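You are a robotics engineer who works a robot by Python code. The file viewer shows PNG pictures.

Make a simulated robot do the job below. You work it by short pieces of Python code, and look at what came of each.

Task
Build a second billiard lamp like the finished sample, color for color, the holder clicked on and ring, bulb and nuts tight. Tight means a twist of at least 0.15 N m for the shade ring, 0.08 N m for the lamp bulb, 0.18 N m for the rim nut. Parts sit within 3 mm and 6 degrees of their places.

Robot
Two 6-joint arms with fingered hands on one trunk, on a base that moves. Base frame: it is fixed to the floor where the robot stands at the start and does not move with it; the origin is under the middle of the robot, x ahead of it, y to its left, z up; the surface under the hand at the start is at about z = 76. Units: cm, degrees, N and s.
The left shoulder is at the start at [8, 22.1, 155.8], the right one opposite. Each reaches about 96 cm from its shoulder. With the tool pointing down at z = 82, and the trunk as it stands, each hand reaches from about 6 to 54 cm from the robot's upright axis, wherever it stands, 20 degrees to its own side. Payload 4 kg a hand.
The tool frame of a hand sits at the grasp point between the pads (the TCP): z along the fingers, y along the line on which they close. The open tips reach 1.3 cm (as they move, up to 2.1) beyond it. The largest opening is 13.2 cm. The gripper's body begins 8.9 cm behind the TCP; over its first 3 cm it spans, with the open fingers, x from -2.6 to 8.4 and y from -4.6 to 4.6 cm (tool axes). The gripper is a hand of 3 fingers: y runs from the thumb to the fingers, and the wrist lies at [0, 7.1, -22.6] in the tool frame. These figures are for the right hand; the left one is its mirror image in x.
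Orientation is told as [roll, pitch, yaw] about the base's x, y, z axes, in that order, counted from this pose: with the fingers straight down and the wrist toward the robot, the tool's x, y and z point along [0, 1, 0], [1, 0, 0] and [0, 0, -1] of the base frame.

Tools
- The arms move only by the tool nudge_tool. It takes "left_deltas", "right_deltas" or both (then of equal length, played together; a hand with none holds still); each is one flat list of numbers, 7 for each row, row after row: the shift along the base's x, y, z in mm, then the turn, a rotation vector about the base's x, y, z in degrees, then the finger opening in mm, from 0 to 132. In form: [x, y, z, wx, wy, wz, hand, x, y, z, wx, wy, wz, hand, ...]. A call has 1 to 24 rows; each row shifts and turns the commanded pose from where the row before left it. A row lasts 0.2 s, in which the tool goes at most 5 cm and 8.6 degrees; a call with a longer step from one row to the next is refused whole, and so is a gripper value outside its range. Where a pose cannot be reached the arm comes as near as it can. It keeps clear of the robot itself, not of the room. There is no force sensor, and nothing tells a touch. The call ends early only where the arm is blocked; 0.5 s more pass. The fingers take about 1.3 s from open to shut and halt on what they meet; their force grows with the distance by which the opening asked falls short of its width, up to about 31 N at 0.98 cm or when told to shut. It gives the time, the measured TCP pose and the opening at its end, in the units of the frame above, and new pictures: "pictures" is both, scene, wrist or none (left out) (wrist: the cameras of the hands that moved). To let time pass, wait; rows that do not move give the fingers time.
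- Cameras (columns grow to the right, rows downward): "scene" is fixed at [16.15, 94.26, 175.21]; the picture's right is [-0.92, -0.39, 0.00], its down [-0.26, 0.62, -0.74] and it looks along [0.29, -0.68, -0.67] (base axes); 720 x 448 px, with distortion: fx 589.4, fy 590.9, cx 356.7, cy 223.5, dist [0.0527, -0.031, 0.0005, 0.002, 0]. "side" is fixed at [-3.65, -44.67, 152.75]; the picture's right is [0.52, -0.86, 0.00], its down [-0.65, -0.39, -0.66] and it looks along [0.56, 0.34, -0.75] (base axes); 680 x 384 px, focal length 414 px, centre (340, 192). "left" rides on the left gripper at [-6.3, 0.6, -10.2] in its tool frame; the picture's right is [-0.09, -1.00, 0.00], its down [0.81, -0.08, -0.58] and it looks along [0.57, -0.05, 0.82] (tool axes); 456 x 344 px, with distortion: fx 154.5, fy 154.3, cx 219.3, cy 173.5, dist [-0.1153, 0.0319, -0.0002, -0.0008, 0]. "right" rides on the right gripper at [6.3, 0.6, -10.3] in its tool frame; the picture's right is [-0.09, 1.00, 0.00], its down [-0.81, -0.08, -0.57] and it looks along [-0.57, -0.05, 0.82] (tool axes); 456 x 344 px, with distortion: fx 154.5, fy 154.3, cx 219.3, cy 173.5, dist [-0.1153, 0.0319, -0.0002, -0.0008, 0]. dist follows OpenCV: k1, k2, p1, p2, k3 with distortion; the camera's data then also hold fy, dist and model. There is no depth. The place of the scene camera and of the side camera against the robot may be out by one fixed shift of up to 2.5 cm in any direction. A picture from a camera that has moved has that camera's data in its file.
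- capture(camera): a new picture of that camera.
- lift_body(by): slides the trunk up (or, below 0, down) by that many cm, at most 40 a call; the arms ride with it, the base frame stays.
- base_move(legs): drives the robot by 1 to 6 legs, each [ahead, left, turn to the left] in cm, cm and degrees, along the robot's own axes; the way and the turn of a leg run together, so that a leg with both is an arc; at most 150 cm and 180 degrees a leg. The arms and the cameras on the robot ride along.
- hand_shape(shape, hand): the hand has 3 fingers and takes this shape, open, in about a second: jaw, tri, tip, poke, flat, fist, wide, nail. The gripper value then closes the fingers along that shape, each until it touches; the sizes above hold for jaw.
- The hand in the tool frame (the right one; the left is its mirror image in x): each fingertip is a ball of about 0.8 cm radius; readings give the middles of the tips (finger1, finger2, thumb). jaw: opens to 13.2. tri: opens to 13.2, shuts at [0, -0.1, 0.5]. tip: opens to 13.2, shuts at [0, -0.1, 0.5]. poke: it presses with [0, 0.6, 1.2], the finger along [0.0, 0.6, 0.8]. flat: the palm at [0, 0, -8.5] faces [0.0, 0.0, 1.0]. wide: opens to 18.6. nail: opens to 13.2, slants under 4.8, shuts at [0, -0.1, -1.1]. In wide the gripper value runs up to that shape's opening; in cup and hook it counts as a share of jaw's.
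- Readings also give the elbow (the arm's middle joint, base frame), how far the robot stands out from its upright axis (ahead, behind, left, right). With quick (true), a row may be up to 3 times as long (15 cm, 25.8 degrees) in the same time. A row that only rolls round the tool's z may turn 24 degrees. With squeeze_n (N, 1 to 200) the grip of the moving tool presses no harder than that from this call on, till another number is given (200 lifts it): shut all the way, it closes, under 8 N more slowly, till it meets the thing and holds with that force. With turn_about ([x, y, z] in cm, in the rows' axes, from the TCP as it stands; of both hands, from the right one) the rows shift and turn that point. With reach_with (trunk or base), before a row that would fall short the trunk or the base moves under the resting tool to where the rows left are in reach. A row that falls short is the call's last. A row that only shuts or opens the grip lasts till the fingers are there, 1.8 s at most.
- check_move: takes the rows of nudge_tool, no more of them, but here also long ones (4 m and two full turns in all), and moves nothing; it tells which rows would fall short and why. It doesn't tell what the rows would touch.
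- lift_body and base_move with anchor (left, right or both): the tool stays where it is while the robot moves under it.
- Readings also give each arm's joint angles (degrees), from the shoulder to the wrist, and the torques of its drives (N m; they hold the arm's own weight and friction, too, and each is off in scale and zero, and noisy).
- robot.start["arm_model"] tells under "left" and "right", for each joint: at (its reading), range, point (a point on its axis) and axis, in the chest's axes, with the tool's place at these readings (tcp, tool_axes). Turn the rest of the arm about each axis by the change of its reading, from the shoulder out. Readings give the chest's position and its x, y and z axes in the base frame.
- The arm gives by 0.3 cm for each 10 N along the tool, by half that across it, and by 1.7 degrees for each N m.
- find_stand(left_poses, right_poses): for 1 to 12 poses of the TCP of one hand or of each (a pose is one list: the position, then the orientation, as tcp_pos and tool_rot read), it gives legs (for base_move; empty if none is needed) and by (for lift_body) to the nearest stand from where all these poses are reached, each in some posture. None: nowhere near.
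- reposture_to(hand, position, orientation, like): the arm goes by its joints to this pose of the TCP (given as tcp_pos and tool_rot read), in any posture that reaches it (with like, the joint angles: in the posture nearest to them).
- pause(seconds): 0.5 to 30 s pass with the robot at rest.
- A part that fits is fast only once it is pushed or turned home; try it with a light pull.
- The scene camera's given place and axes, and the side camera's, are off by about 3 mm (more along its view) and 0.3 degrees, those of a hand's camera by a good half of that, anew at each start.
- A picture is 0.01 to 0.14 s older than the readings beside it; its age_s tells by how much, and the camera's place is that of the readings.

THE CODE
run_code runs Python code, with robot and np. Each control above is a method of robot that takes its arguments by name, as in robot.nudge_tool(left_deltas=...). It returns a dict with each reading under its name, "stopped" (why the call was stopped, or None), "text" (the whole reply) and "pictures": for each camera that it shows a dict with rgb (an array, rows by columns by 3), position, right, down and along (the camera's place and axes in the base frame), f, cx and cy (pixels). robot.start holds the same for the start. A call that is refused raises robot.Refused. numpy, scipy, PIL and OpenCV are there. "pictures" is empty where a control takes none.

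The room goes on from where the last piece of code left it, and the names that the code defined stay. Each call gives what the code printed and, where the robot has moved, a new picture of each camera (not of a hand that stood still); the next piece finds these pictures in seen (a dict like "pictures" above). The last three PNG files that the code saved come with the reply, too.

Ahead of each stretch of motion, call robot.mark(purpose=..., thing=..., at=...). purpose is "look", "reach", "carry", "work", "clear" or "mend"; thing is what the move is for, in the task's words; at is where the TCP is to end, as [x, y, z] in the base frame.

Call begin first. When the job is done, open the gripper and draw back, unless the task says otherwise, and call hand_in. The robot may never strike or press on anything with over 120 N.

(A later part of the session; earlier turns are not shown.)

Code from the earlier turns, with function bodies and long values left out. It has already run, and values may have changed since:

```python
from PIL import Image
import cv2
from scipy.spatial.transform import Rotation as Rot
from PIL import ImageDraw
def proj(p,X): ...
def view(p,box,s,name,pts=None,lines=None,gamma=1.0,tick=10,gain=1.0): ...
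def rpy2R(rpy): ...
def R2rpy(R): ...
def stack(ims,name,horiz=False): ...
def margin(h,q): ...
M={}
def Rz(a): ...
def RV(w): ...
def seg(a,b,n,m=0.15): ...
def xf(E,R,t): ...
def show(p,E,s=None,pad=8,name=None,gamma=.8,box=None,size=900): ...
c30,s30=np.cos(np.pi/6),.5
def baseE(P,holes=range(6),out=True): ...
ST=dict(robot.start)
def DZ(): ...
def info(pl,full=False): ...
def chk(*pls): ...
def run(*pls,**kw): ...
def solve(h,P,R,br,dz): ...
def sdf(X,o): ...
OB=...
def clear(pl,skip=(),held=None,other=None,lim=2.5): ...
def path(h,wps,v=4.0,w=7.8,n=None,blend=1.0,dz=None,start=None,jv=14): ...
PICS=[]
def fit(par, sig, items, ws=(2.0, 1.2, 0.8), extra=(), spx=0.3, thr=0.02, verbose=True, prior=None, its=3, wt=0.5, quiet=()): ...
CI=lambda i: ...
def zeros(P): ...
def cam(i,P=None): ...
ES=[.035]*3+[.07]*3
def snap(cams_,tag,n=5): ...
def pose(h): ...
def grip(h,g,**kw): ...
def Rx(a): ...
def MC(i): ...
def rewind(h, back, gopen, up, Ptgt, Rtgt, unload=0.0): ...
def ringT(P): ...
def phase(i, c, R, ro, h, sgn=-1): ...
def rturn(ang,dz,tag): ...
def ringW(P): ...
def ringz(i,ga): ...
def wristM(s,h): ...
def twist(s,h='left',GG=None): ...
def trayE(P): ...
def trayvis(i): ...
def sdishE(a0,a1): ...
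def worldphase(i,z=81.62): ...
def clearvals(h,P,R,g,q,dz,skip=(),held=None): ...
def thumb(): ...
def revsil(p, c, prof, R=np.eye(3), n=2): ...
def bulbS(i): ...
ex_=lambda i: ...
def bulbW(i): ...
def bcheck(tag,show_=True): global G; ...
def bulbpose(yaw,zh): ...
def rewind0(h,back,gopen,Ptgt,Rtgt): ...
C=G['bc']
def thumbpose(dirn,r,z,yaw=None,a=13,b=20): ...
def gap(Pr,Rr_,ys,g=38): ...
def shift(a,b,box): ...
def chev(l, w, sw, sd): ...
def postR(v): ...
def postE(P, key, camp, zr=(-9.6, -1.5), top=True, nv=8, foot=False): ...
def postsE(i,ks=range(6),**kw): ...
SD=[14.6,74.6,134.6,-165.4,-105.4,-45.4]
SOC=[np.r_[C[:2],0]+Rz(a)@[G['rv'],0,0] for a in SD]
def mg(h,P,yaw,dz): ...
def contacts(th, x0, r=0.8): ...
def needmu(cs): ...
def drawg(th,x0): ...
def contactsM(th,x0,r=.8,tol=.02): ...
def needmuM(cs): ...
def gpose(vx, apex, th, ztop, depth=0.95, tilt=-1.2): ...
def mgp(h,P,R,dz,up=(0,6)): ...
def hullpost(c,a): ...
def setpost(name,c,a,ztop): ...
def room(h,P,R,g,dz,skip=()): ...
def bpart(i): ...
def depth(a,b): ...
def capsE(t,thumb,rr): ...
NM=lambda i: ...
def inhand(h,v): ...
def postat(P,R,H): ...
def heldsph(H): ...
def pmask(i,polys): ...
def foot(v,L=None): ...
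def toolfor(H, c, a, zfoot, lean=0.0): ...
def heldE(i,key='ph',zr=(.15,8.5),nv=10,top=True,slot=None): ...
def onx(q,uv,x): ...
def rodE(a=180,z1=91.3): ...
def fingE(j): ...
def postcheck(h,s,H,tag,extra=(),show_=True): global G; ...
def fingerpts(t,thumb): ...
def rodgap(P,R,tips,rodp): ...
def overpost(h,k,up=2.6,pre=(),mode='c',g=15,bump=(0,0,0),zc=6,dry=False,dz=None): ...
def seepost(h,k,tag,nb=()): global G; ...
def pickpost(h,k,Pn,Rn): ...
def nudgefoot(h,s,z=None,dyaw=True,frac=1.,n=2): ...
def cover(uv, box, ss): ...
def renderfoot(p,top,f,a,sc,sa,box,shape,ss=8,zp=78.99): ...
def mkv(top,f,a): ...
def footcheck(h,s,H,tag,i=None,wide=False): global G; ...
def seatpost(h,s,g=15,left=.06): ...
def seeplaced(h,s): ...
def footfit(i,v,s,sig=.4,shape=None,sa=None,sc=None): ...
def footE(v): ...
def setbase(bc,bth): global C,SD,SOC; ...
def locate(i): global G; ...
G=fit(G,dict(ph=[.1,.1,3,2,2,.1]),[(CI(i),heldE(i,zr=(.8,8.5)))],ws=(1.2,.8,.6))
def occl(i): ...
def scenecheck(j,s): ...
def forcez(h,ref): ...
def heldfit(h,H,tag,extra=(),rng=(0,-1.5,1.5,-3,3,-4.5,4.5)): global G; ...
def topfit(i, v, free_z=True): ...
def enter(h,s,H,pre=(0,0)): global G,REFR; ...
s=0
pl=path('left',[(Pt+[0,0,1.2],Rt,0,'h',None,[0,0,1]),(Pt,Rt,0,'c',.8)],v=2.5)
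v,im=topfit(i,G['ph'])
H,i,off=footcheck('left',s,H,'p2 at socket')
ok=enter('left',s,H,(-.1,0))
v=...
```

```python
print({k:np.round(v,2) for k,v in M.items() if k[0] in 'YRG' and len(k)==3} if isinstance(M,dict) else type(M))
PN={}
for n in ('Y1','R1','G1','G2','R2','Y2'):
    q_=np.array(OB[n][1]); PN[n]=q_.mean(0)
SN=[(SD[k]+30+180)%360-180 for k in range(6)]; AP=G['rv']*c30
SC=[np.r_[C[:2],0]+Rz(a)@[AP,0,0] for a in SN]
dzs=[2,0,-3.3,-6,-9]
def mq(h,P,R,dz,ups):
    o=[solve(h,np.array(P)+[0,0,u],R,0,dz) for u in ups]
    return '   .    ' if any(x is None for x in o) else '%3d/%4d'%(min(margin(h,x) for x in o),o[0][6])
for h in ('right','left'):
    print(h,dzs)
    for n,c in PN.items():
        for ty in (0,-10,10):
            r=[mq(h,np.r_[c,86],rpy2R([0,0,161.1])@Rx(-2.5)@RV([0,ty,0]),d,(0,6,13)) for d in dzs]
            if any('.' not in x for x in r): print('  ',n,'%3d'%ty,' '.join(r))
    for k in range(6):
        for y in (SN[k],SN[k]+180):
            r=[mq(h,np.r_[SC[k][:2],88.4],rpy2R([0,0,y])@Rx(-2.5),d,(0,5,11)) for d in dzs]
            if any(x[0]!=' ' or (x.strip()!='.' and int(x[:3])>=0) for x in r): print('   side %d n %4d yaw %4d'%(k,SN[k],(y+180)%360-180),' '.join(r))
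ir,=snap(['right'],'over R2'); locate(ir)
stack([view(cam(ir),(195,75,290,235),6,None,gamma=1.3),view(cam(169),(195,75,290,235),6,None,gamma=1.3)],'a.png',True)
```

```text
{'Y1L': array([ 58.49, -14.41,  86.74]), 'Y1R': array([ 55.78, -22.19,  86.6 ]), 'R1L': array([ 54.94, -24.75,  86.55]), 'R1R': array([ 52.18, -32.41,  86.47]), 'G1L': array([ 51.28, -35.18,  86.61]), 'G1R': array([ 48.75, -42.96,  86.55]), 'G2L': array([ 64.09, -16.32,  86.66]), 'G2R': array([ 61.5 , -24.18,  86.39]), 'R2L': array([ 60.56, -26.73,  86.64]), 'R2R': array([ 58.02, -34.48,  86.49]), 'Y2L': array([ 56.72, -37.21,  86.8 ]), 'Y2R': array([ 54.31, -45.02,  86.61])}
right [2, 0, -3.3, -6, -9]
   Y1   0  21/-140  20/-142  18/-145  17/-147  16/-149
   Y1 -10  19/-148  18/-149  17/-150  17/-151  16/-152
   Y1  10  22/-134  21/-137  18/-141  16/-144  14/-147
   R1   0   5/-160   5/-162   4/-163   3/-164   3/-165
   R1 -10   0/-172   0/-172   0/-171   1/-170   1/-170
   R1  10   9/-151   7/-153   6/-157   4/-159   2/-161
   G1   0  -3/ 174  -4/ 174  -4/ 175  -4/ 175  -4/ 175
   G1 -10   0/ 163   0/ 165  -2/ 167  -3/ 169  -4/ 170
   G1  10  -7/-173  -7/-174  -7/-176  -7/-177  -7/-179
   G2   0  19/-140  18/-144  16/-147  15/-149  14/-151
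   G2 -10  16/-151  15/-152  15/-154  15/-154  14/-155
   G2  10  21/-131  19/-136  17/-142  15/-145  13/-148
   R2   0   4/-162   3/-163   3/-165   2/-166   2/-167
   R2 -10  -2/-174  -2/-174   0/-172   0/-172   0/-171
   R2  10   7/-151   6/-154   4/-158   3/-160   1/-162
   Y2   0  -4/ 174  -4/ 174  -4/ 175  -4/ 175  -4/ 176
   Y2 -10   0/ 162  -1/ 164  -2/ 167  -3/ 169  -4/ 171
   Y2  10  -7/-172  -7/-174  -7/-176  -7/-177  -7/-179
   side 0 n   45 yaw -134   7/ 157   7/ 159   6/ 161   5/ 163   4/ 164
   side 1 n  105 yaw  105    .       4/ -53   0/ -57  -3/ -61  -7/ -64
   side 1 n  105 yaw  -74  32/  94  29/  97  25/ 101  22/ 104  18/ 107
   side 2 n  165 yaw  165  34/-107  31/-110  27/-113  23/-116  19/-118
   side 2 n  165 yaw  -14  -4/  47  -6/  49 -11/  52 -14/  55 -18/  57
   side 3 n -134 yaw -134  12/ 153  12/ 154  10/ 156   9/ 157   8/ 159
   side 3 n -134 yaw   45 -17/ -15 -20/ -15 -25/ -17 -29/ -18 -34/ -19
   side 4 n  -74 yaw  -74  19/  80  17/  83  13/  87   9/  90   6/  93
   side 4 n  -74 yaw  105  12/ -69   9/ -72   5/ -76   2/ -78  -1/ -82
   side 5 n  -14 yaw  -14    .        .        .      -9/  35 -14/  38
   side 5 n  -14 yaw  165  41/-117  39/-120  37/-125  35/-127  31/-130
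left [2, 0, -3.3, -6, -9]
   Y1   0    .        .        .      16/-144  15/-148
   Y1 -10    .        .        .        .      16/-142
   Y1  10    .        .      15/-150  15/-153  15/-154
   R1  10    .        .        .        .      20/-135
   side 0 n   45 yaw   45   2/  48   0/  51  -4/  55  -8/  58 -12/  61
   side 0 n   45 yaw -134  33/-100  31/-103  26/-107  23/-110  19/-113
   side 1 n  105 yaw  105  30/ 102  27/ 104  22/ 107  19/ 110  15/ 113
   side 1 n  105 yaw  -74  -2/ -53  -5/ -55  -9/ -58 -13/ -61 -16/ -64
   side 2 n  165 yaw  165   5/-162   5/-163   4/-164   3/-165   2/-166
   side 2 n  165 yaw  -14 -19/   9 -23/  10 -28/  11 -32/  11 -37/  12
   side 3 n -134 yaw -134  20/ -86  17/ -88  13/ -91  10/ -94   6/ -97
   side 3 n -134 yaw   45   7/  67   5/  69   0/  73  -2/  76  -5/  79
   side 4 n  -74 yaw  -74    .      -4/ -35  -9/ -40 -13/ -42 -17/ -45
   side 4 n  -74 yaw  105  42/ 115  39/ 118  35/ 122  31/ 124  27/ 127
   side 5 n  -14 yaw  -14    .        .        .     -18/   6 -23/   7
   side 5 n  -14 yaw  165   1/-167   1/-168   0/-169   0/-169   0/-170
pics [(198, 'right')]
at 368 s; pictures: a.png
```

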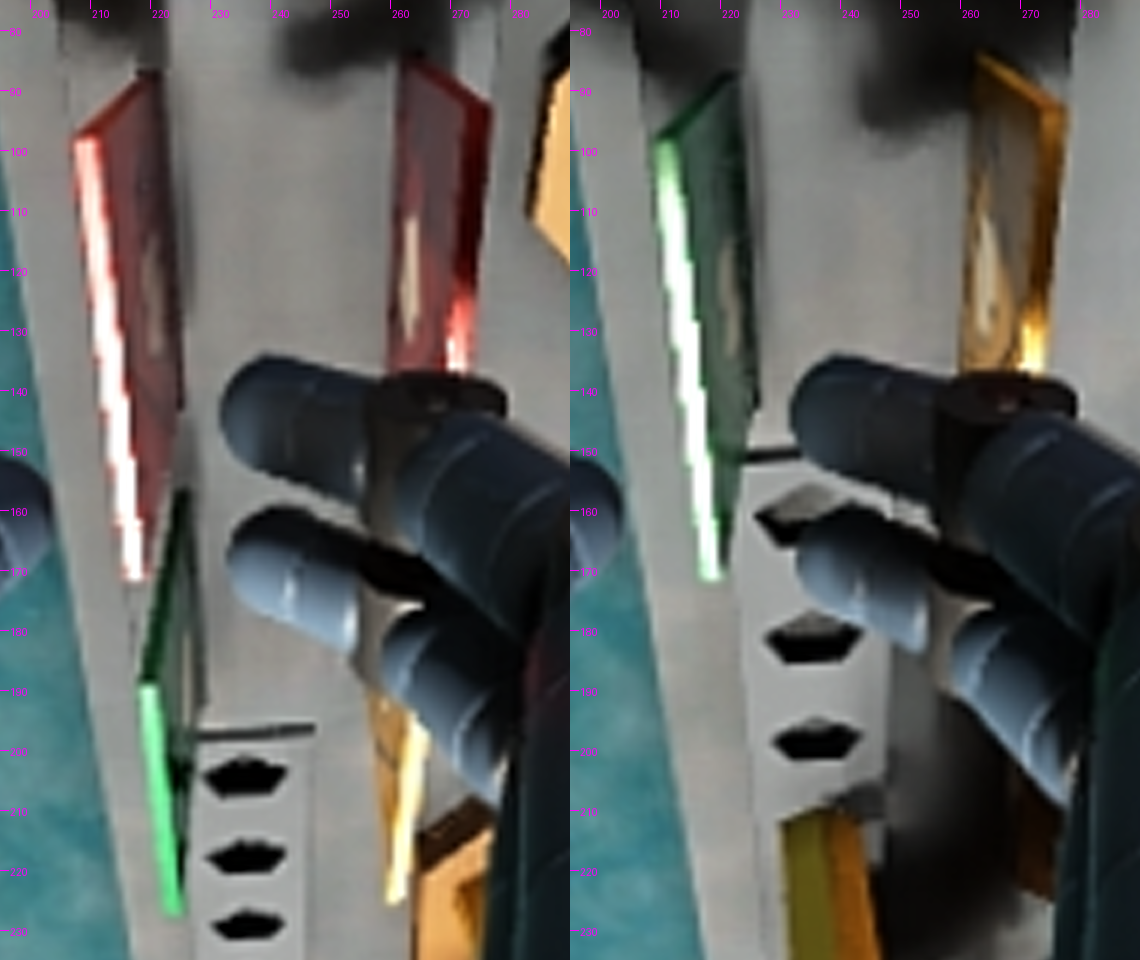

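```python
dzs=[2.5,1,0,-1.5,-3.3,-4.5,-6,-7.5,-9]
def mq2(h,P,R,dz,ups):
    o=[solve(h,np.array(P)+[0,0,u],R,0,dz) for u in ups]
    return '    .    ' if any(x is None for x in o) else '%2d/%3d/%2d'%(margin(h,o[0]),margin(h,o[1]),o[0][3])
print(dzs)
for n,c in PN.items():
    for tx in (-2.5,-6):
        print(n,tx,' '.join(mq2('right',np.r_[c,86],rpy2R([0,0,-18.9])@Rx(tx),d,(0,2.5)) for d in dzs), round(solve('right',np.r_[c,86],-18.9,0,-15)[6]))
G.update(nw=4.1,nt=.2,nh=10.)
def paneR(v): return Rz(v[2])@RV([v[3],v[4],0])
def paneV(P,v):
    # v: x,y of the top edge's middle, direction of the normal, roll in its plane, lean about its width, z of the top
    return np.array([[a*P['nt'],b*P['nw'],-c*P['nh']] for a in (1,-1) for b in (1,-1) for c in (0,1)])@paneR(v).T+[v[0],v[1],v[5]]
def paneE(P,key,cp,bottom=True,zmax=10.,n=10):
    V=paneV(P,P[key]); v0=G[key]; c=(cp-[v0[0],v0[1],v0[5]])@paneR(v0); ix=lambda a,b,c_:(0 if a>0 else 4)+(0 if b>0 else 2)+c_
    fa=[a for a in (1,-1) if a*c[0]>G['nt']+.02]; fb=[b for b in (1,-1) if b*c[1]>G['nw']+.02]; E=[]
    for a in (1,-1): E.append(seg(V[ix(a,1,0)],V[ix(a,-1,0)],n+4,.05))
    for b in (1,-1): E.append(seg(V[ix(1,b,0)],V[ix(-1,b,0)],1,.5))
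    for a in (1,-1):
        for b in (1,-1):
            if a in fa or b in fb: E.append(seg(V[ix(a,b,0)],V[ix(a,b,0)]+(V[ix(a,b,1)]-V[ix(a,b,0)])*zmax/G['nh'],n,.06))
    if bottom:
        for a in fa: E.append(seg(V[ix(a,1,1)],V[ix(a,-1,1)],n,.08))
        for b in fb: E.append(seg(V[ix(1,b,1)],V[ix(-1,b,1)],1,.5))
    return np.vstack(E)
def paneF(i,keys,**kw):
    cp=cam(i)['position']; return lambda P:np.vstack([paneE(P,k,cp,**kw) for k in keys])
for n in PN: G['n'+n]=np.r_[PN[n],161.1,0,-3 if n[1]=='2' else 0,86.7]
js,jd=snap(['scene','side'],'panes')
stack([show(cam(ir),paneF(ir,['n'+n for n in PN],bottom=False,zmax=8.5)(G),size=800),show(cam(125),paneF(125,['n'+n for n in PN],bottom=False,zmax=8.5)(G),size=800)],'a.png',True)
```

```text
[2.5, 1, 0, -1.5, -3.3, -4.5, -6, -7.5, -9]
Y1 -2.5     .         .     10/  9/12 13/  5/30  7/  1/39  4/ -1/44  0/ -4/49 -2/ -7/53 -5/ -9/57 28
Y1 -6     .     20/ 12/25 16/  9/32 12/  5/40  7/  2/46  4/  0/50  1/ -3/54 -1/ -5/58 -3/ -8/62 28
R1 -2.5 18/  8/25 11/  4/35  8/  2/40  4/  0/46  0/ -4/52 -1/ -6/55 -4/ -9/59 -7/-12/62 -10/-14/66 14
R1 -6 16/  9/37 11/  5/43  9/  3/47  5/  0/52  1/ -3/57  0/ -5/60 -3/ -8/64 -6/-10/67 -8/-13/70 14
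G1 -2.5 15/  7/30 10/  3/38  7/  1/43  3/ -2/48  0/ -5/54 -3/ -7/57 -6/-10/61 -8/-13/64 -11/-16/67 -4
G1 -6 14/  7/40 10/  4/46  7/  2/49  4/  0/54  0/ -4/59 -1/ -6/62 -4/ -9/66 -7/-11/69 -9/-14/72 -4
G2 -2.5     .         .         .         .         .         .         .     10/  3/12  6/  0/28 22
G2 -6     .         .         .         .         .         .     14/  5/24  8/  2/33  4/ -1/39 22
R2 -2.5     .         .         .         .         .     11/  2/23  5/ -1/33  1/ -4/39 -2/ -7/44 11
R2 -6     .         .         .         .     12/  5/30  8/  2/36  4/ -1/42  1/ -4/47 -2/ -7/51 11
Y2 -2.5     .         .         .         .     13/  3/21  7/  0/30  3/ -3/38  0/ -6/43 -4/ -9/48 -3
Y2 -6     .         .         .     16/  7/24  9/  3/35  6/  0/41  2/ -2/46  0/ -5/50 -3/ -8/54 -3
pics [(199, 'scene'), (200, 'side')]
at 368 s; pictures: a.png
```

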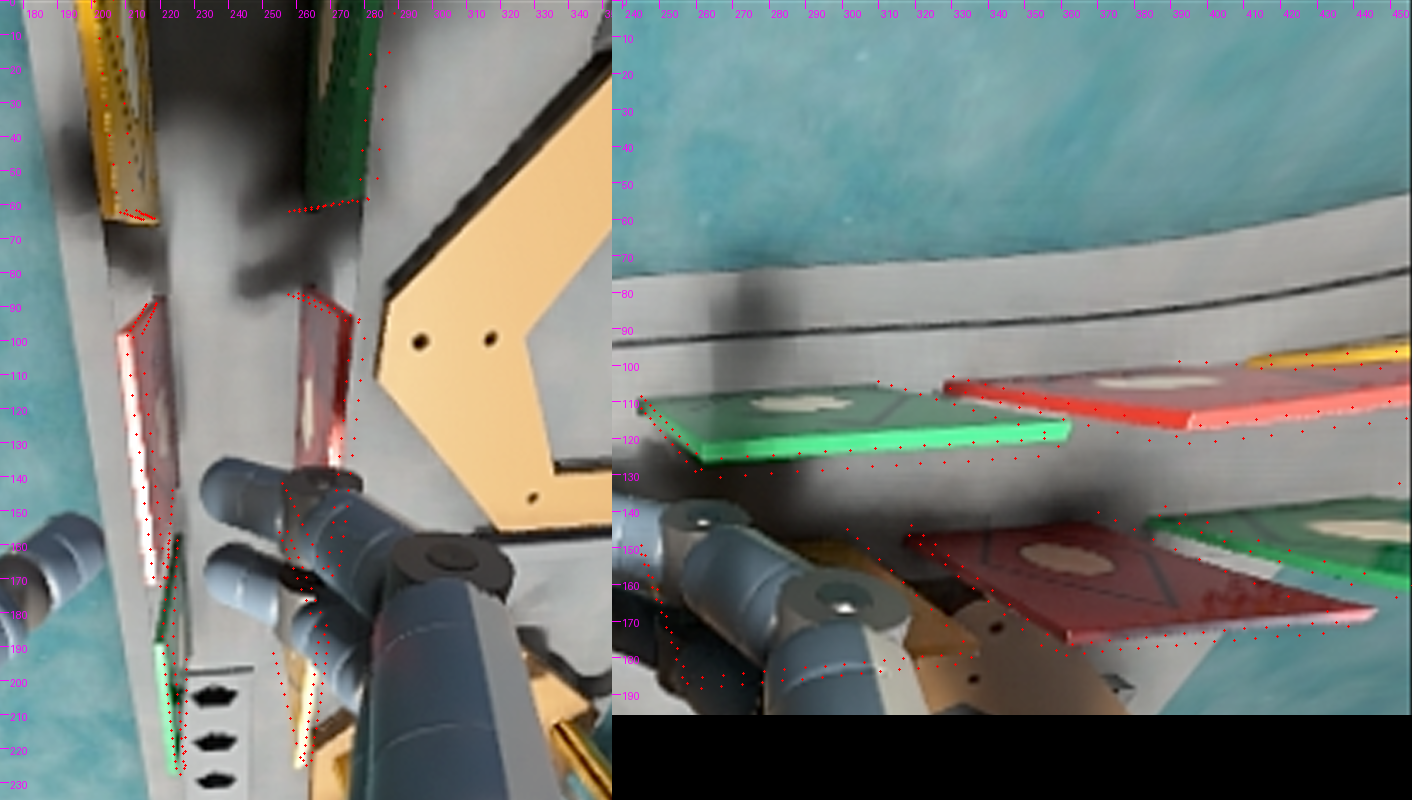

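```python
for n in PN: G['n'+n]=np.r_[PN[n]+(Rz(-18.9)@[.3,0,0])[:2],161.1,0,-5.,86.7]
keys=['n'+n for n in PN]
sig={k:[.25,.25,1.,.3,2.,.2] for k in keys}; sig.update(nw=.1,nt=.05)
items=[(CI(ir),paneF(ir,['nR2','nR1','nY2','nG1','nG2','nY1'],bottom=False,zmax=8.5)),(CI(169),paneF(169,['nG2','nY1','nR2','nR1'],bottom=False,zmax=8.5)),(CI(125),paneF(125,['nG2','nR2','nR1'],bottom=False,zmax=6)),(CI(42),paneF(42,['nG2','nR2','nR1','nG1'],bottom=False,zmax=6)),(CI(165),paneF(165,['nY1','nR1','nG1'],bottom=False,zmax=6)),(CI(165),paneF(165,['nY2','nR2','nG2'],bottom=False,zmax=3))]
G=fit(G,sig,items,ws=(2.5,1.5,1.,.8))
stack([show(cam(ir),paneF(ir,keys,bottom=False,zmax=8.5)(G),size=800),show(cam(125),paneF(125,keys,bottom=False,zmax=8.5)(G),size=800)],'a.png',True)
show(cam(165),paneF(165,keys,bottom=False,zmax=8.5)(G),size=900,name='b.png')
```

```text
n,med: 206:0.18 135:0.29 150:0.15 120:0.34 169:0.27 175:0.25
   nY1 [ 5.7400e+01 -1.8540e+01  1.6136e+02 -8.0000e-02 -6.4800e+00  8.6650e+01] +- [0.01 0.02 0.22 0.22 0.32 0.03]
   nR1 [ 5.3860e+01 -2.8890e+01  1.6081e+02 -1.5000e-01 -6.2500e+00  8.6700e+01] +- [0.01 0.01 0.12 0.15 0.21 0.02]
   nG1 [ 5.0240e+01 -3.9250e+01  1.6119e+02  1.5000e-01 -7.7200e+00  8.6720e+01] +- [0.01 0.02 0.25 0.25 0.35 0.02]
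   nG2 [ 6.3120e+01 -2.0430e+01  1.6104e+02  8.0000e-02 -6.5600e+00  8.6690e+01] +- [0.01 0.01 0.09 0.21 0.16 0.02]
   nR2 [ 59.51 -30.82 160.79   0.18  -6.47  86.66] +- [0.01 0.01 0.1  0.17 0.15 0.02]
   nY2 [ 5.5920e+01 -4.1160e+01  1.6031e+02  5.0000e-02 -4.1900e+00  8.6740e+01] +- [0.02 0.01 0.4  0.23 0.9  0.04]
   nw 4.119 +- [0.01]
   nt 0.191 +- [0.]
at 368 s; pictures: a.png, b.png
```

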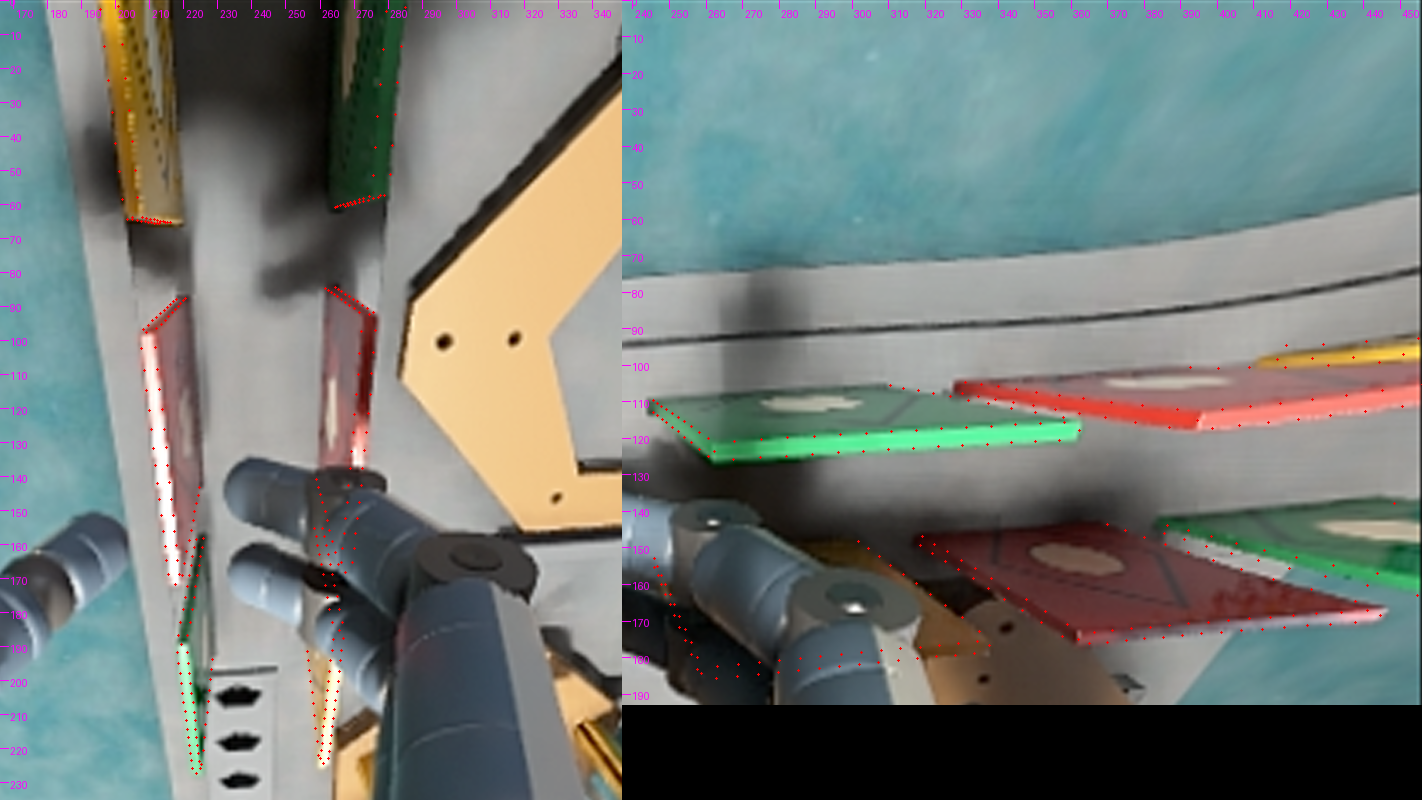

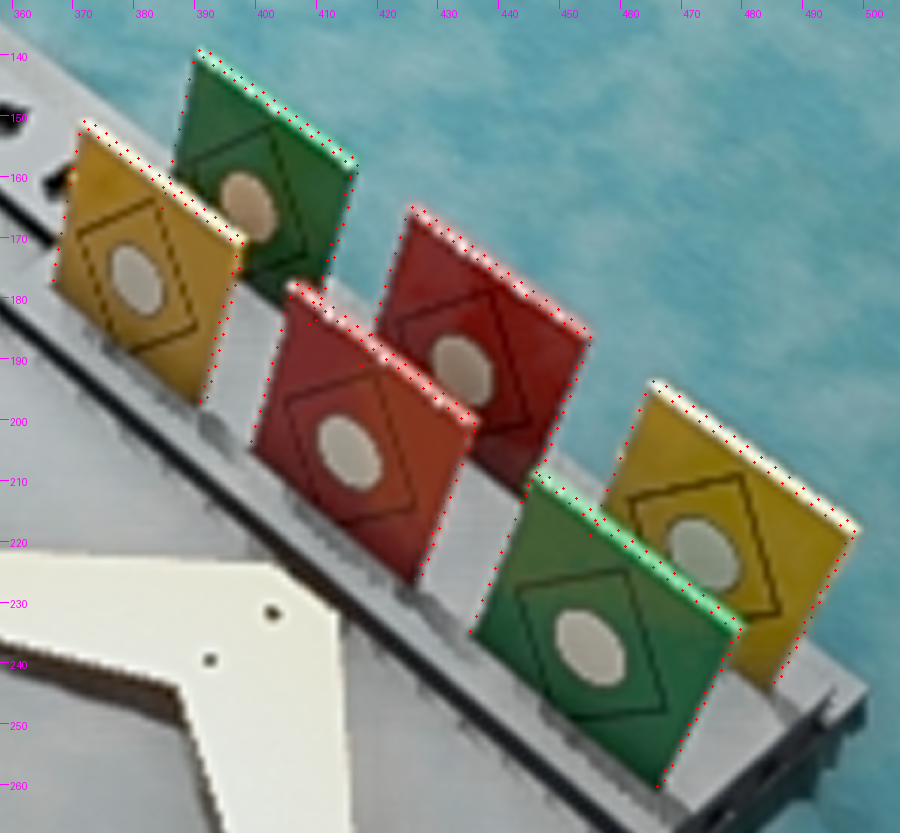

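```python
for n in PN: G['n'+n][2:5]=[161.0,0,-6.5]
G['nw']=4.11; G['nt']=.195; G['nh']=9.95
def setpane(name,v):
    V=paneV(G,v); OB[name]=('p',[x for x in cv2.convexHull(V[[0,2,4,6],:2].astype(np.float32))[:,0].astype(float)],v[5]+.02)
for n in PN: setpane(n,G['n'+n])
def panepose(v,flip=False,depth=1.1,tilt=-2.5,dx=0.,ty=0.):
    Rp=paneR(v); y=Rp[:,0]*(-1 if flip else 1); z=-Rp[:,2]; Rt_=np.c_[np.cross(y,z),y,z]
    R=Rt_@RV([0,ty,0])@Rx(tilt); mid=np.array([v[0],v[1],v[5]])+Rt_@[dx,0,depth]
    return mid-R@[0,-.05,.46],R
Pg,Rg=panepose(G['nR2']); print(Pg.round(2),R2rpy(Rg).round(1),[(round(margin('right',q_)),q_.round()[4:]) for q_ in (solve('right',Pg+[0,0,u],Rg,0,DZ()) for u in (0,3,6))])
Pl,Rl=pose('left'); Pr,Rr=pose('right')
pL=path('left',[(Pl+[0,0,2.0],Rl@Rx(-1.5),15,'c',1.0),(Pl+[.3,.3,3.6],Rl@Rx(-9),15,'c',1.5),([32,40,98],135,30,'h',None,[0,0,4])],v=3.5); info(pL)
pR=path('right',[(Pg+paneR(G['nR2'])@[0,0,3],Rg,18)],v=1.2); info(pR)
clear(pL,other=pR,lim=2.5); clear(pR,other=pL)
for k in range(0,len(pL['P']),3): print(pL['P'][k].round(1),R2rpy(pL['R'][k]).round(0),pL['q'][k].round(0))
chk(pL,pR)
```

```text
[ 59.42 -30.79  86.03] [  0.  -9. 161.] [(5, array([  -7.,  -52., -167.])), (4, array([  -6.,  -57., -168.])), (3, array([  -6.,  -62., -169.]))]
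left 23 rows; max step 33.4 mm 7.5 deg min margin 5 max dq 10 end q [  50.  -12.    0.  118.   42. -105.   96.] max tilt 12
right 4 rows; max step 8.7 mm 3.4 deg min margin 4 max dq 5 end q [   9.   18.    0.   70.   -6.  -57. -168.] max tilt 9
  clear left {'s0': (-0.1, 'finger', 2), 's0pin': (0.7, 'finger', 0)}
  clear right {'R2': (1.5, 'finger', 4)}
[59.2  6.1 88.5] [ 1. -3. 15.] [ -15.   43.    0.   26.   17. -101.   28.]
[59.3  6.1 90.5] [ 1. -6. 15.] [ -15.   36.    0.   43.   16. -108.   31.]
[59.3  8.2 93.1] [ -1. -12.  28.] [ -13.   27.    0.   63.   20. -110.   44.]
[57.6 11.6 95.1] [-4. -8. 50.] [  -7.   21.    0.   75.   30. -109.   62.]
[53.8 16.2 97.2] [-3. -1. 71.] [   1.   14.    0.   88.   39. -109.   80.]
[47.6 22.8 98.8] [ 1.  2. 93.] [  12.    4.    0.  102.   44. -109.   94.]
[41.2 30.5 99.5] [  2.   2. 112.] [  27.   -4.    0.  112.   44. -108.  100.]
[34.5 37.9 98.6] [  0.   1. 129.] [  45.  -10.    0.  117.   43. -106.   98.]
every row is in reach
left fingertips at the last pose, as now bent (base frame): [[31.8, 42.0, 97.6], [30.1, 40.3, 97.5], [33.1, 38.9, 97.7]]
right fingertips at the last pose, as now bent (base frame): [[57.4, -31.4, 88.9], [58.2, -29.2, 88.9], [61.6, -31.6, 88.2]]
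at 368 s; pictures: scene, side
```

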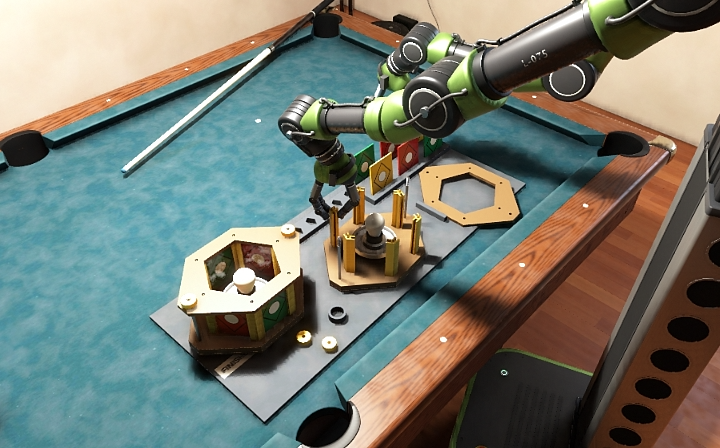

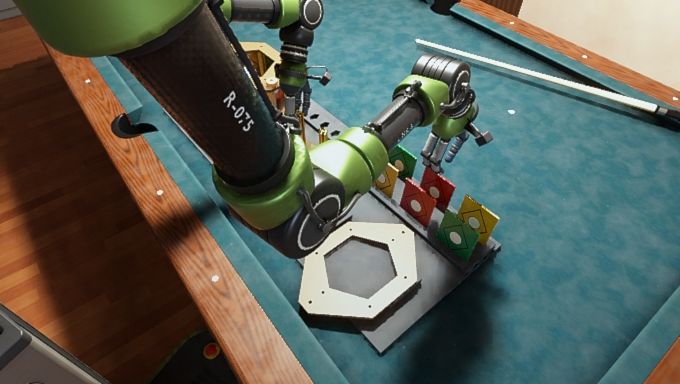

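```python
robot.mark(purpose='reach',thing='first red pane',at=[float(x) for x in Pg])
run(pL,pR)
def seepane(h,n,tag,**kw):
    global G
    i,=snap([h],tag); locate(i); k='n'+n
    G=fit(G,{k:[.12,.12,.5,.1,1.,.04]},[(CI(i),paneF(i,[k],bottom=False,zmax=8.5))],ws=(1.5,1.,.8))
    Pg,Rg=panepose(G[k],**kw); P,R=pose(h); print('to go (tool)',((Pg-P)@R).round(2),np.degrees(Rot.from_matrix(Rg@R.T).as_rotvec()).round(1))
    show(cam(i),paneF(i,[k],bottom=False,zmax=8.5)(G),size=700,pad=25,name='a.png'); return Pg,Rg
Pg,Rg=seepane('right','R2','over R2 near')
js,jd=snap(['scene','side'],'all posts')
```

```text
left at [32.09 40.05 98.13] [-0.3, -0.2, 134.8] err [0.09 0.05 0.13] [ 0.4 -0.1 -0.2] w 2.91
  right at [ 59.69 -30.97  89.06] [0.1, -9.1, 161.2] err [-0.05 -0.07  0.05] [-0.1  0.1  0.2] w 1.87
pics [(201, 'right')]
n,med: 57:0.17
   nR2 [ 5.9530e+01 -3.0840e+01  1.6083e+02 -1.0000e-02 -6.4500e+00  8.6670e+01] +- [0.01 0.03 0.13 0.1  0.18 0.04]
to go (tool) [-0.03 -0.17  3.05] [ 0.  -0.1 -0.3]
pics [(202, 'scene'), (203, 'side')]
at 374 s; pictures: scene, right, left, side, a.png
```

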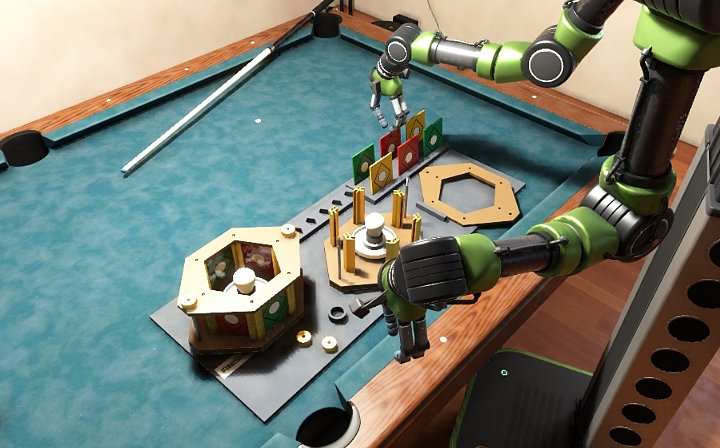

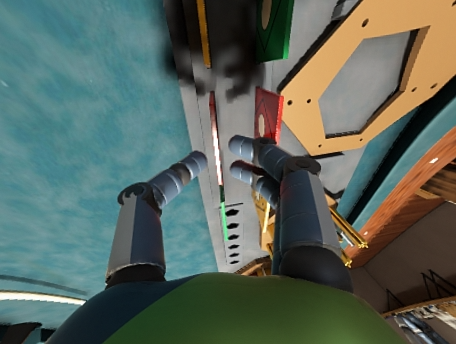

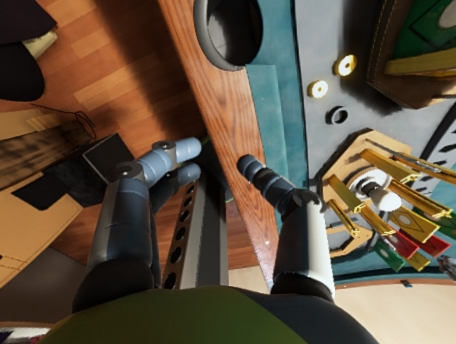

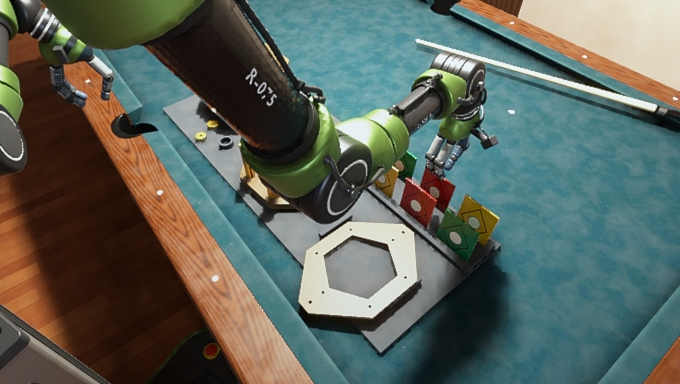

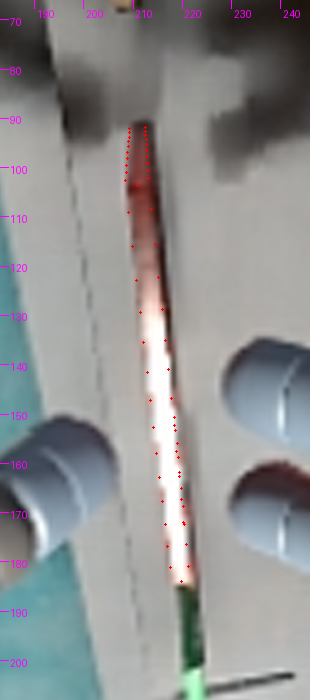

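```python
def visible(X,cp,skip=(),names=None,grow=.12,extra=()):
    names=[k for k in (names or ['s%d'%k for k in range(6)]+['bulb2','rodL','rodR']+['w%d'%k for k in range(6)]) if k in OB and k not in skip]
    d=cp-X; L=np.linalg.norm(d,axis=1); t=np.arange(.5,22,.25); Y=X[:,None]+d[:,None]/L[:,None,None]*np.minimum(t[None,:,None],L[:,None,None]); Yf=Y.reshape(-1,3); ok=np.ones(len(X),bool)
    for o in [OB[k] for k in names]+list(extra): ok&=~(sdf(Yf,o)<grow).reshape(len(X),-1).any(1)
    return ok
VT=chev(1.42,.56,.27,.55)
def topE0():
    return np.vstack([seg(VT[a],VT[(a+1)%14],max(1,int(np.linalg.norm(VT[a]-VT[(a+1)%14])/.3)),.22 if np.linalg.norm(VT[a]-VT[(a+1)%14])>.5 else .5) for a in range(14)])
TE0=topE0()
def lampE(i,ks,extra=(),sides=True):
    cp=cam(i)['position']; parts=[]
    for k in ks:
        v0=G['s%d'%k]; c=(cp-np.r_[v0[:2],G['sz']])@Rz(v0[2]); E=[TE0[np.linalg.norm((TE0[:,:2]-np.clip(-(TE0[:,:2]@c[:2])/(c[:2]@c[:2])*-1,-.9/c[2],0)[:,None]*c[:2]),axis=1)>.3]]
        if c[2]<.35*np.linalg.norm(c): E=[]
        if sides:
            Hh=[0,1,6,8,13]; ang=[np.arctan2(np.cross(-c[:2],VT[a,:2]-c[:2]),(-c[:2])@(VT[a,:2]-c[:2])) for a in Hh]
            for a in (Hh[int(np.argmin(ang))],Hh[int(np.argmax(ang))]): E.append(seg(VT[a]+[0,0,-9.5],VT[a]+[0,0,-.6],9,0.))
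        if not E: continue
        E=np.vstack(E); W=xf(E,Rz(v0[2]),np.r_[v0[:2],G['sz']]); ok=visible(W[:,:3],cp,skip=('s%d'%k,),extra=extra)
        if ok.any(): parts.append((k,E[ok]))
    return lambda P:np.vstack([xf(E,Rz(P['s%d'%k][2]),np.r_[P['s%d'%k][:2],P['sz']]) for k,E in parts])
G['sz']=89.03
for k in range(6): G['s%d'%k]=np.r_[SOC[k][:2],SD[k]]; setpost('s%d'%k,SOC[k],SD[k],89.05)
views={158:(5,),159:(5,4),161:(4,5),167:(2,4,5),171:(2,5),176:(3,2,5),182:(4,5,3),187:(1,5,4,3),194:(5,4,3,1),197:(0,5,4,3,1),202:(0,1,2,4,5),148:(4,),152:(4,)}
for i in views:
    if PICS[i]['cam']!='scene': locate(i)
items=[(CI(i),lampE(i,ks)) for i,ks in views.items()]
sig={'s%d'%k:[.07,.07,2.] for k in range(6)}; sig['sz']=.1; sig.update({'e%d'%i:ES for i in views if i!=202})
pri={**zeros(G)}
G=fit(G,sig,items+[(occl(i),baseE) for i in views if i!=202],ws=(1.2,.8,.6),prior=pri,quiet=['e%d'%i for i in views])
for k in range(6): print(k,'off (rad,tan)',(Rz(SD[k]).T@np.r_[G['s%d'%k][:2]-SOC[k][:2],0])[:2].round(2),'yaw',round(G['s%d'%k][2]-SD[k],1))
stack([show(cam(i),lampE(i,views[i])(G),size=700) for i in (187,197)],'a.png',True); show(cam(202),lampE(202,range(6))(G),size=900,name='b.png')
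```

```text
n,med: 34:0.21 37:0.15 60:0.14 79:0.16 59:0.18 70:0.21 76:0.18 72:0.21 115:0.19 139:0.23 194:0.19 29:0.23 30:0.20 36:0.07 8:0.17 44:0.17 31:0.16 33:0.21 34:0.16 38:0.11 33:0.12 44:0.11 34:0.10 31:0.11 43:0.08
   s0 [59.48  6.25 12.92] +- [0.02 0.02 0.78]
   s1 [52.73 12.96 76.11] +- [0.02 0.02 0.67]
   s2 [ 43.54  10.49 133.9 ] +- [0.01 0.01 0.33]
   s3 [  41.13    1.24 -165.34] +- [0.01 0.01 0.48]
   s4 [  47.87   -5.42 -103.09] +- [0.01 0.01 0.27]
   s5 [ 57.02  -2.93 -44.27] +- [0.01 0.01 0.23]
   sz 88.993 +- [0.01]
0 off (rad,tan) [ 0.02 -0.03] yaw -2.3
1 off (rad,tan) [-0.01 -0.03] yaw 0.9
2 off (rad,tan) [-0.   -0.02] yaw -1.3
3 off (rad,tan) [-0.01  0.05] yaw -0.6
4 off (rad,tan) [0.01 0.02] yaw 1.7
5 off (rad,tan) [ 0.01 -0.02] yaw 0.5
at 374 s; pictures: a.png, b.png
```

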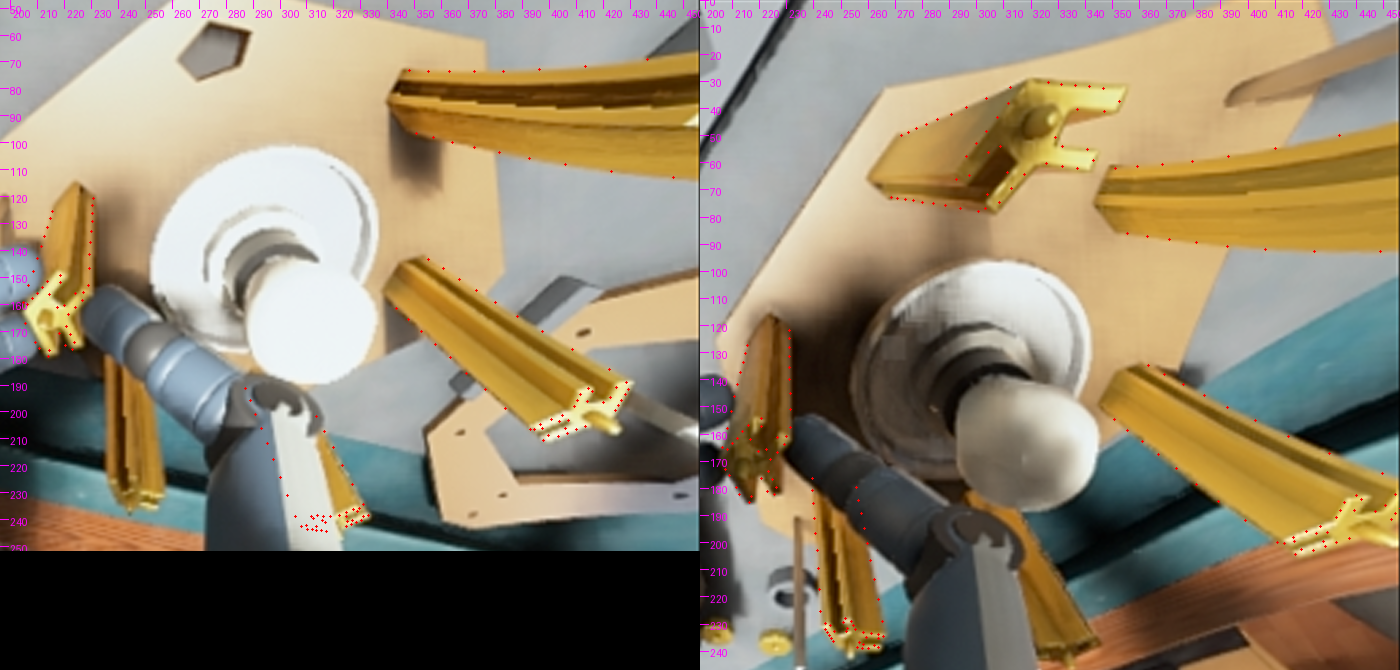

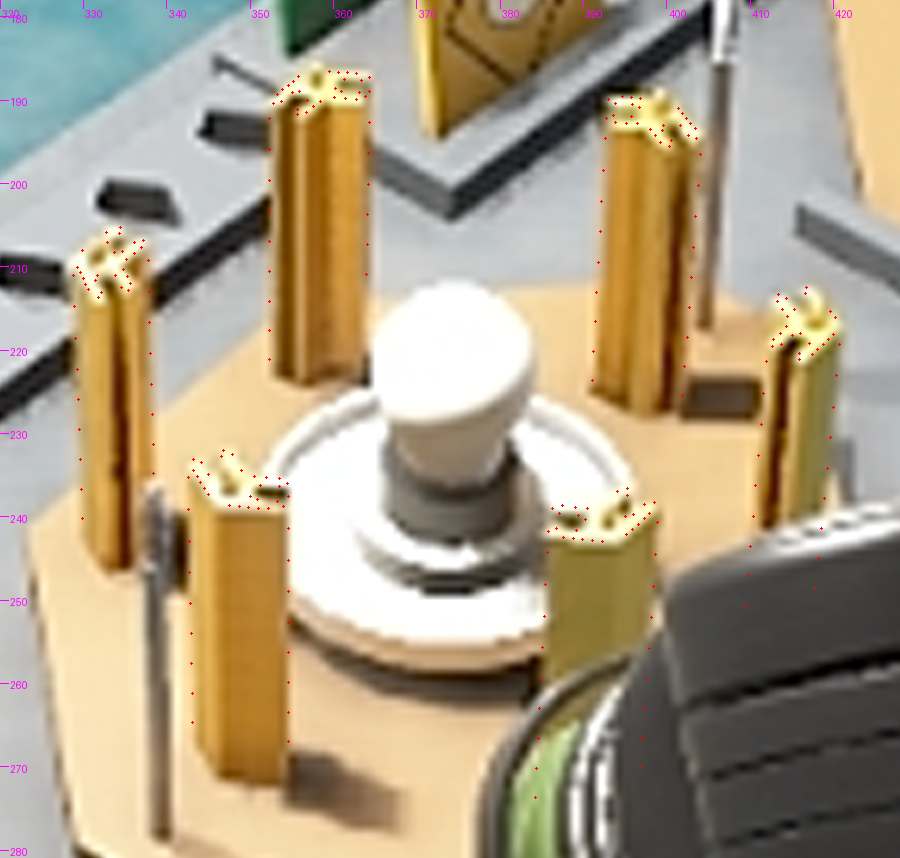

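```python
def localortho(i,c,ang,z,xr,yr,sc,gamma=1.,lines=()):
    p=cam(i); xs_=np.arange(xr[0],xr[1],1/sc); ys_=np.arange(yr[1],yr[0],-1/sc); XX,YY=np.meshgrid(xs_,ys_)
    W=np.c_[XX.ravel(),YY.ravel(),0*XX.ravel()]@Rz(ang).T+np.r_[c[:2],z]; uv=proj(p,W).reshape(XX.shape+(2,)).astype(np.float32)
    im=Image.fromarray(cv2.remap((np.clip((p['rgb']/255.)**gamma,0,1)*255).astype(np.uint8),uv[...,0],uv[...,1],cv2.INTER_CUBIC)); d=ImageDraw.Draw(im)
    for L,col in lines:
        Lw=(np.array(L)-np.r_[c[:2],z])@Rz(ang); d.line([((a-xr[0])*sc,(yr[1]-b)*sc) for a,b,_ in Lw],fill=col)
    return im
def postline(k,z=None): v=G['s%d'%k]; V=np.vstack([VT,VT[:1]])@Rz(v[2]).T+np.r_[v[:2],G['sz']]; return V
ims=[localortho(i,G['s5'],G['s5'][2],G['sz'],(-1.7,1.2),(-1.9,1.9),130,lines=[(postline(5),(255,0,0))]) for i in (197,196,194)]+[localortho(176,G['s2'],G['s2'][2],G['sz'],(-1.7,1.2),(-1.9,1.9),130,lines=[(postline(2),(255,0,0))])]
stack(ims,'a.png',True)
Q=dict(G); Q.update(pl=1.42,pw=.56,psw=.27,psd=.55)
def topP(k,i):
    cp=cam(i)['position']
    def f(P):
        V=chev(P['pl'],P['pw'],P['psw'],P['psd']); E=np.vstack([seg(V[a],V[(a+1)%14],max(2,int(np.linalg.norm(VT[a]-VT[(a+1)%14])/.15)),.22 if np.linalg.norm(VT[a]-VT[(a+1)%14])>.5 else .35) for a in range(14)])
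        return xf(E,Rz(P['s%d'%k][2]),np.r_[P['s%d'%k][:2],P['sz']])
    return f
Q=fit(Q,{'pl':.1,'pw':.05,'psw':.05,'psd':.1,'s5':[.05,.05,1]},[(CI(i),topP(5,i)) for i in (197,196,195,194)],ws=(1.2,.8,.6))
```

```text
n,med: 59:0.16 44:0.21 59:0.19 52:0.13
   pl 1.38 +- [0.01]
   pw 0.551 +- [0.]
   psw 0.297 +- [0.]
   psd 0.545 +- [0.01]
   s5 [ 57.02  -2.93 -43.64] +- [0.   0.   0.19]
at 374 s; pictures: a.png
```

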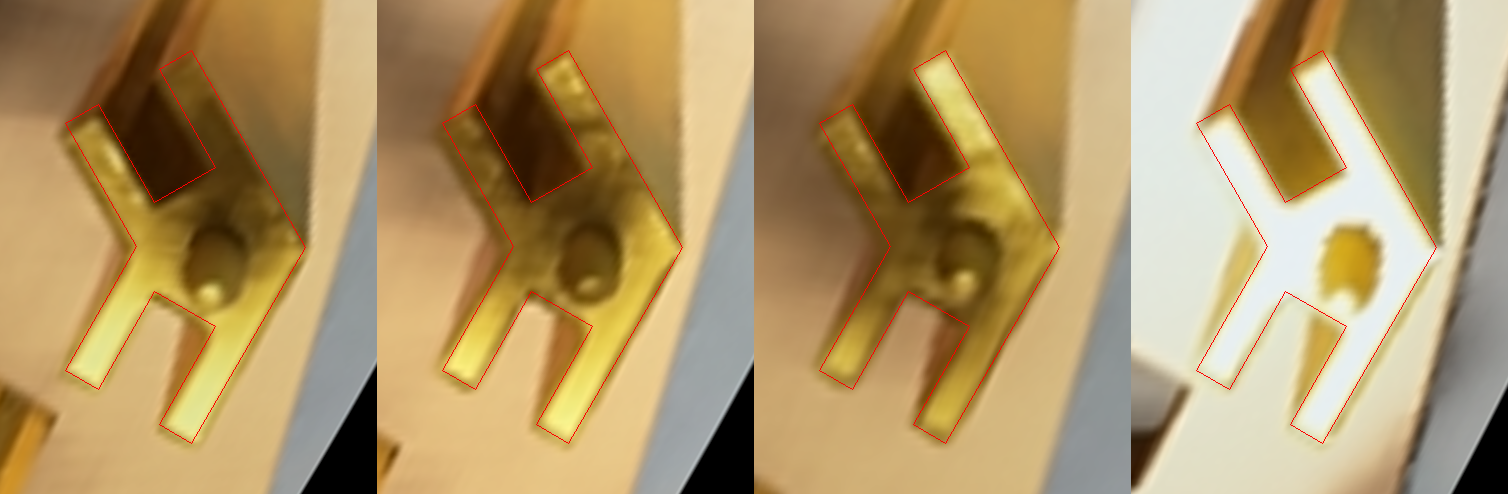

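```python
G.update(pl=1.39,pw=.55,psw=.3,psd=.545); VT=chev(1.39,.55,.3,.545); TE0=topE0()
def pickpane(h,n,Pg,Rg,sq=10):
    global G
    k='n'+n; up=paneR(G[k])@[0,0,1.]
    run(path(h,[(Pg+up*1.4,Rg,None),(Pg,Rg,None)],v=1.3)); grip(h,0,squeeze_n=7)
    i,=snap([h],n+' gripped'); locate(i); OB.pop(n,None)
    Q=fit(G,{k:[.12,.12,1,.1,1.,.04]},[(CI(i),paneF(i,[k],bottom=False,zmax=8.5))],ws=(1.5,1.,.8))
    show(cam(i),paneF(i,[k],bottom=False,zmax=8.5)(Q),size=700,pad=25,name='b.png')
    return paneinhand(h,Q[k])
def paneinhand(h,v):
    P,R=pose(h); Rh=R.T@paneR(v)
    if Rh[1,0]<0: Rh=Rh@Rz(180)
    return R.T@(np.array([v[0],v[1],v[5]])-P),Rh
def paneat(P,R,H):
    t=P+R@H[0]; Rp=R@H[1]; yaw=np.degrees(np.arctan2(Rp[1,0],Rp[0,0]))
    for _ in range(4): rv=np.degrees(Rot.from_matrix(Rz(-yaw)@Rp).as_rotvec()); yaw+=rv[2]
    rv=np.degrees(Rot.from_matrix(Rz(-yaw)@Rp).as_rotvec()); return np.array([t[0],t[1],yaw,rv[0],rv[1],t[2]])
def panesph(H): return [np.r_[H[0]+H[1]@[0,b,-c],.35] for b in np.linspace(-3.9,3.9,7) for c in np.linspace(.2,9.7,7)]
def slotline(k):
    # middles of the two slots (at 0.95 from the vertices), and the pane's place between them
    a,b=G['s%d'%k],G['s%d'%((k+1)%6)]; A=np.r_[a[:2],0]+Rz(a[2]+120)@[1.0,0,0]; B=np.r_[b[:2],0]+Rz(b[2]-120)@[1.0,0,0]
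    return (A+B)/2,np.degrees(np.arctan2(*(B-A)[1::-1]))-90,np.linalg.norm(B-A)+2*(1.0-.545)
def toolforpane(H,k,flip,zb):
    c,n,_=slotline(k); R=Rz(n+180*flip)@H[1].T; return np.r_[c[:2],zb+G['nh']]-R@H[0],R
for k in range(6): c,n,L=slotline(k); print(k,(c-SC[k]).round(2),round((n-SN[k]+180)%360-180,2),round(L,2))
H=pickpane('right','R2',Pg,Rg); print(H[0].round(2),H[1].round(3))
k=4; flip=1; P,R=pose('right'); Pt,Rt=toolforpane(H,k,flip,89.6); up=paneR(G['nR2'])@[0,0,1.]
pl=path('right',[(P+up*1.8,R,0,'c',1.0),(P+up*4,Rz(-3)@R,0,'c',2.5),(P+[0,0,13.5],rpy2R([0,0,147])@Rx(-2.5),0,'c',3.5),(Pt+[1.5,-3,3.2],Rz(5)@Rt,0),(Pt+[0,0,1.6],Rt,0,'c',1.8),(Pt,Rt,0,'c',.8)],v=3.5); info(pl); clear(pl,held=panesph(H),lim=2.5)
```

```text
0 [ 0.05 -0.    0.  ] 0.14 8.43
1 [ 0.02 -0.02  0.  ] -0.16 8.42
2 [ 0.01 -0.02  0.  ] 0.47 8.47
3 [ 0.01 -0.05  0.  ] -0.01 8.39
4 [ 0.   -0.01  0.  ] -0.29 8.39
5 [-0.01 -0.02  0.  ] -0.05 8.42
  right at [ 59.46 -30.57  86.07] [0.2, -9.2, 160.6] err [0.03 0.24 0.03] [-0.1  0.3 -0.2] w 1.87
  right width 0.12 tips [[1.11, 0.99, 0.49], [-1.21, 1.02, 0.52], [0.0, -0.66, 0.42]] tcp [59.45, -30.59, 86.04] [0.2, -9.2, 160.6]
pics [(204, 'right')]
n,med: 19:0.17
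   nR2 [ 5.9470e+01 -3.0740e+01  1.6071e+02 -2.0000e-02 -6.0100e+00  8.6680e+01] +- [0.02 0.03 0.27 0.1  0.26 0.04]
[-0.01  0.11 -0.63] [[ 0.     1.     0.004]
 [ 0.999 -0.     0.054]
 [ 0.054  0.004 -0.999]]
right 19 rows; max step 33.8 mm 5.2 deg min margin 5 max dq 8 end q [ -29.   17.    0.   86.  -38. -109.  -87.] max tilt 9
  clear right {'tray': (-0.1, 'held', 0), 'prack': (-1.2, 'held', 0), 'rodR': (2.4, 'held', 15), 's4pin': (0.3, 'held', 18), 's5pin': (0.3, 'held', 18), 's4': (0.5, 'held', 19), 's5': (0.5, 'held', 19)}
at 376 s; pictures: scene, right, side, b.png
```

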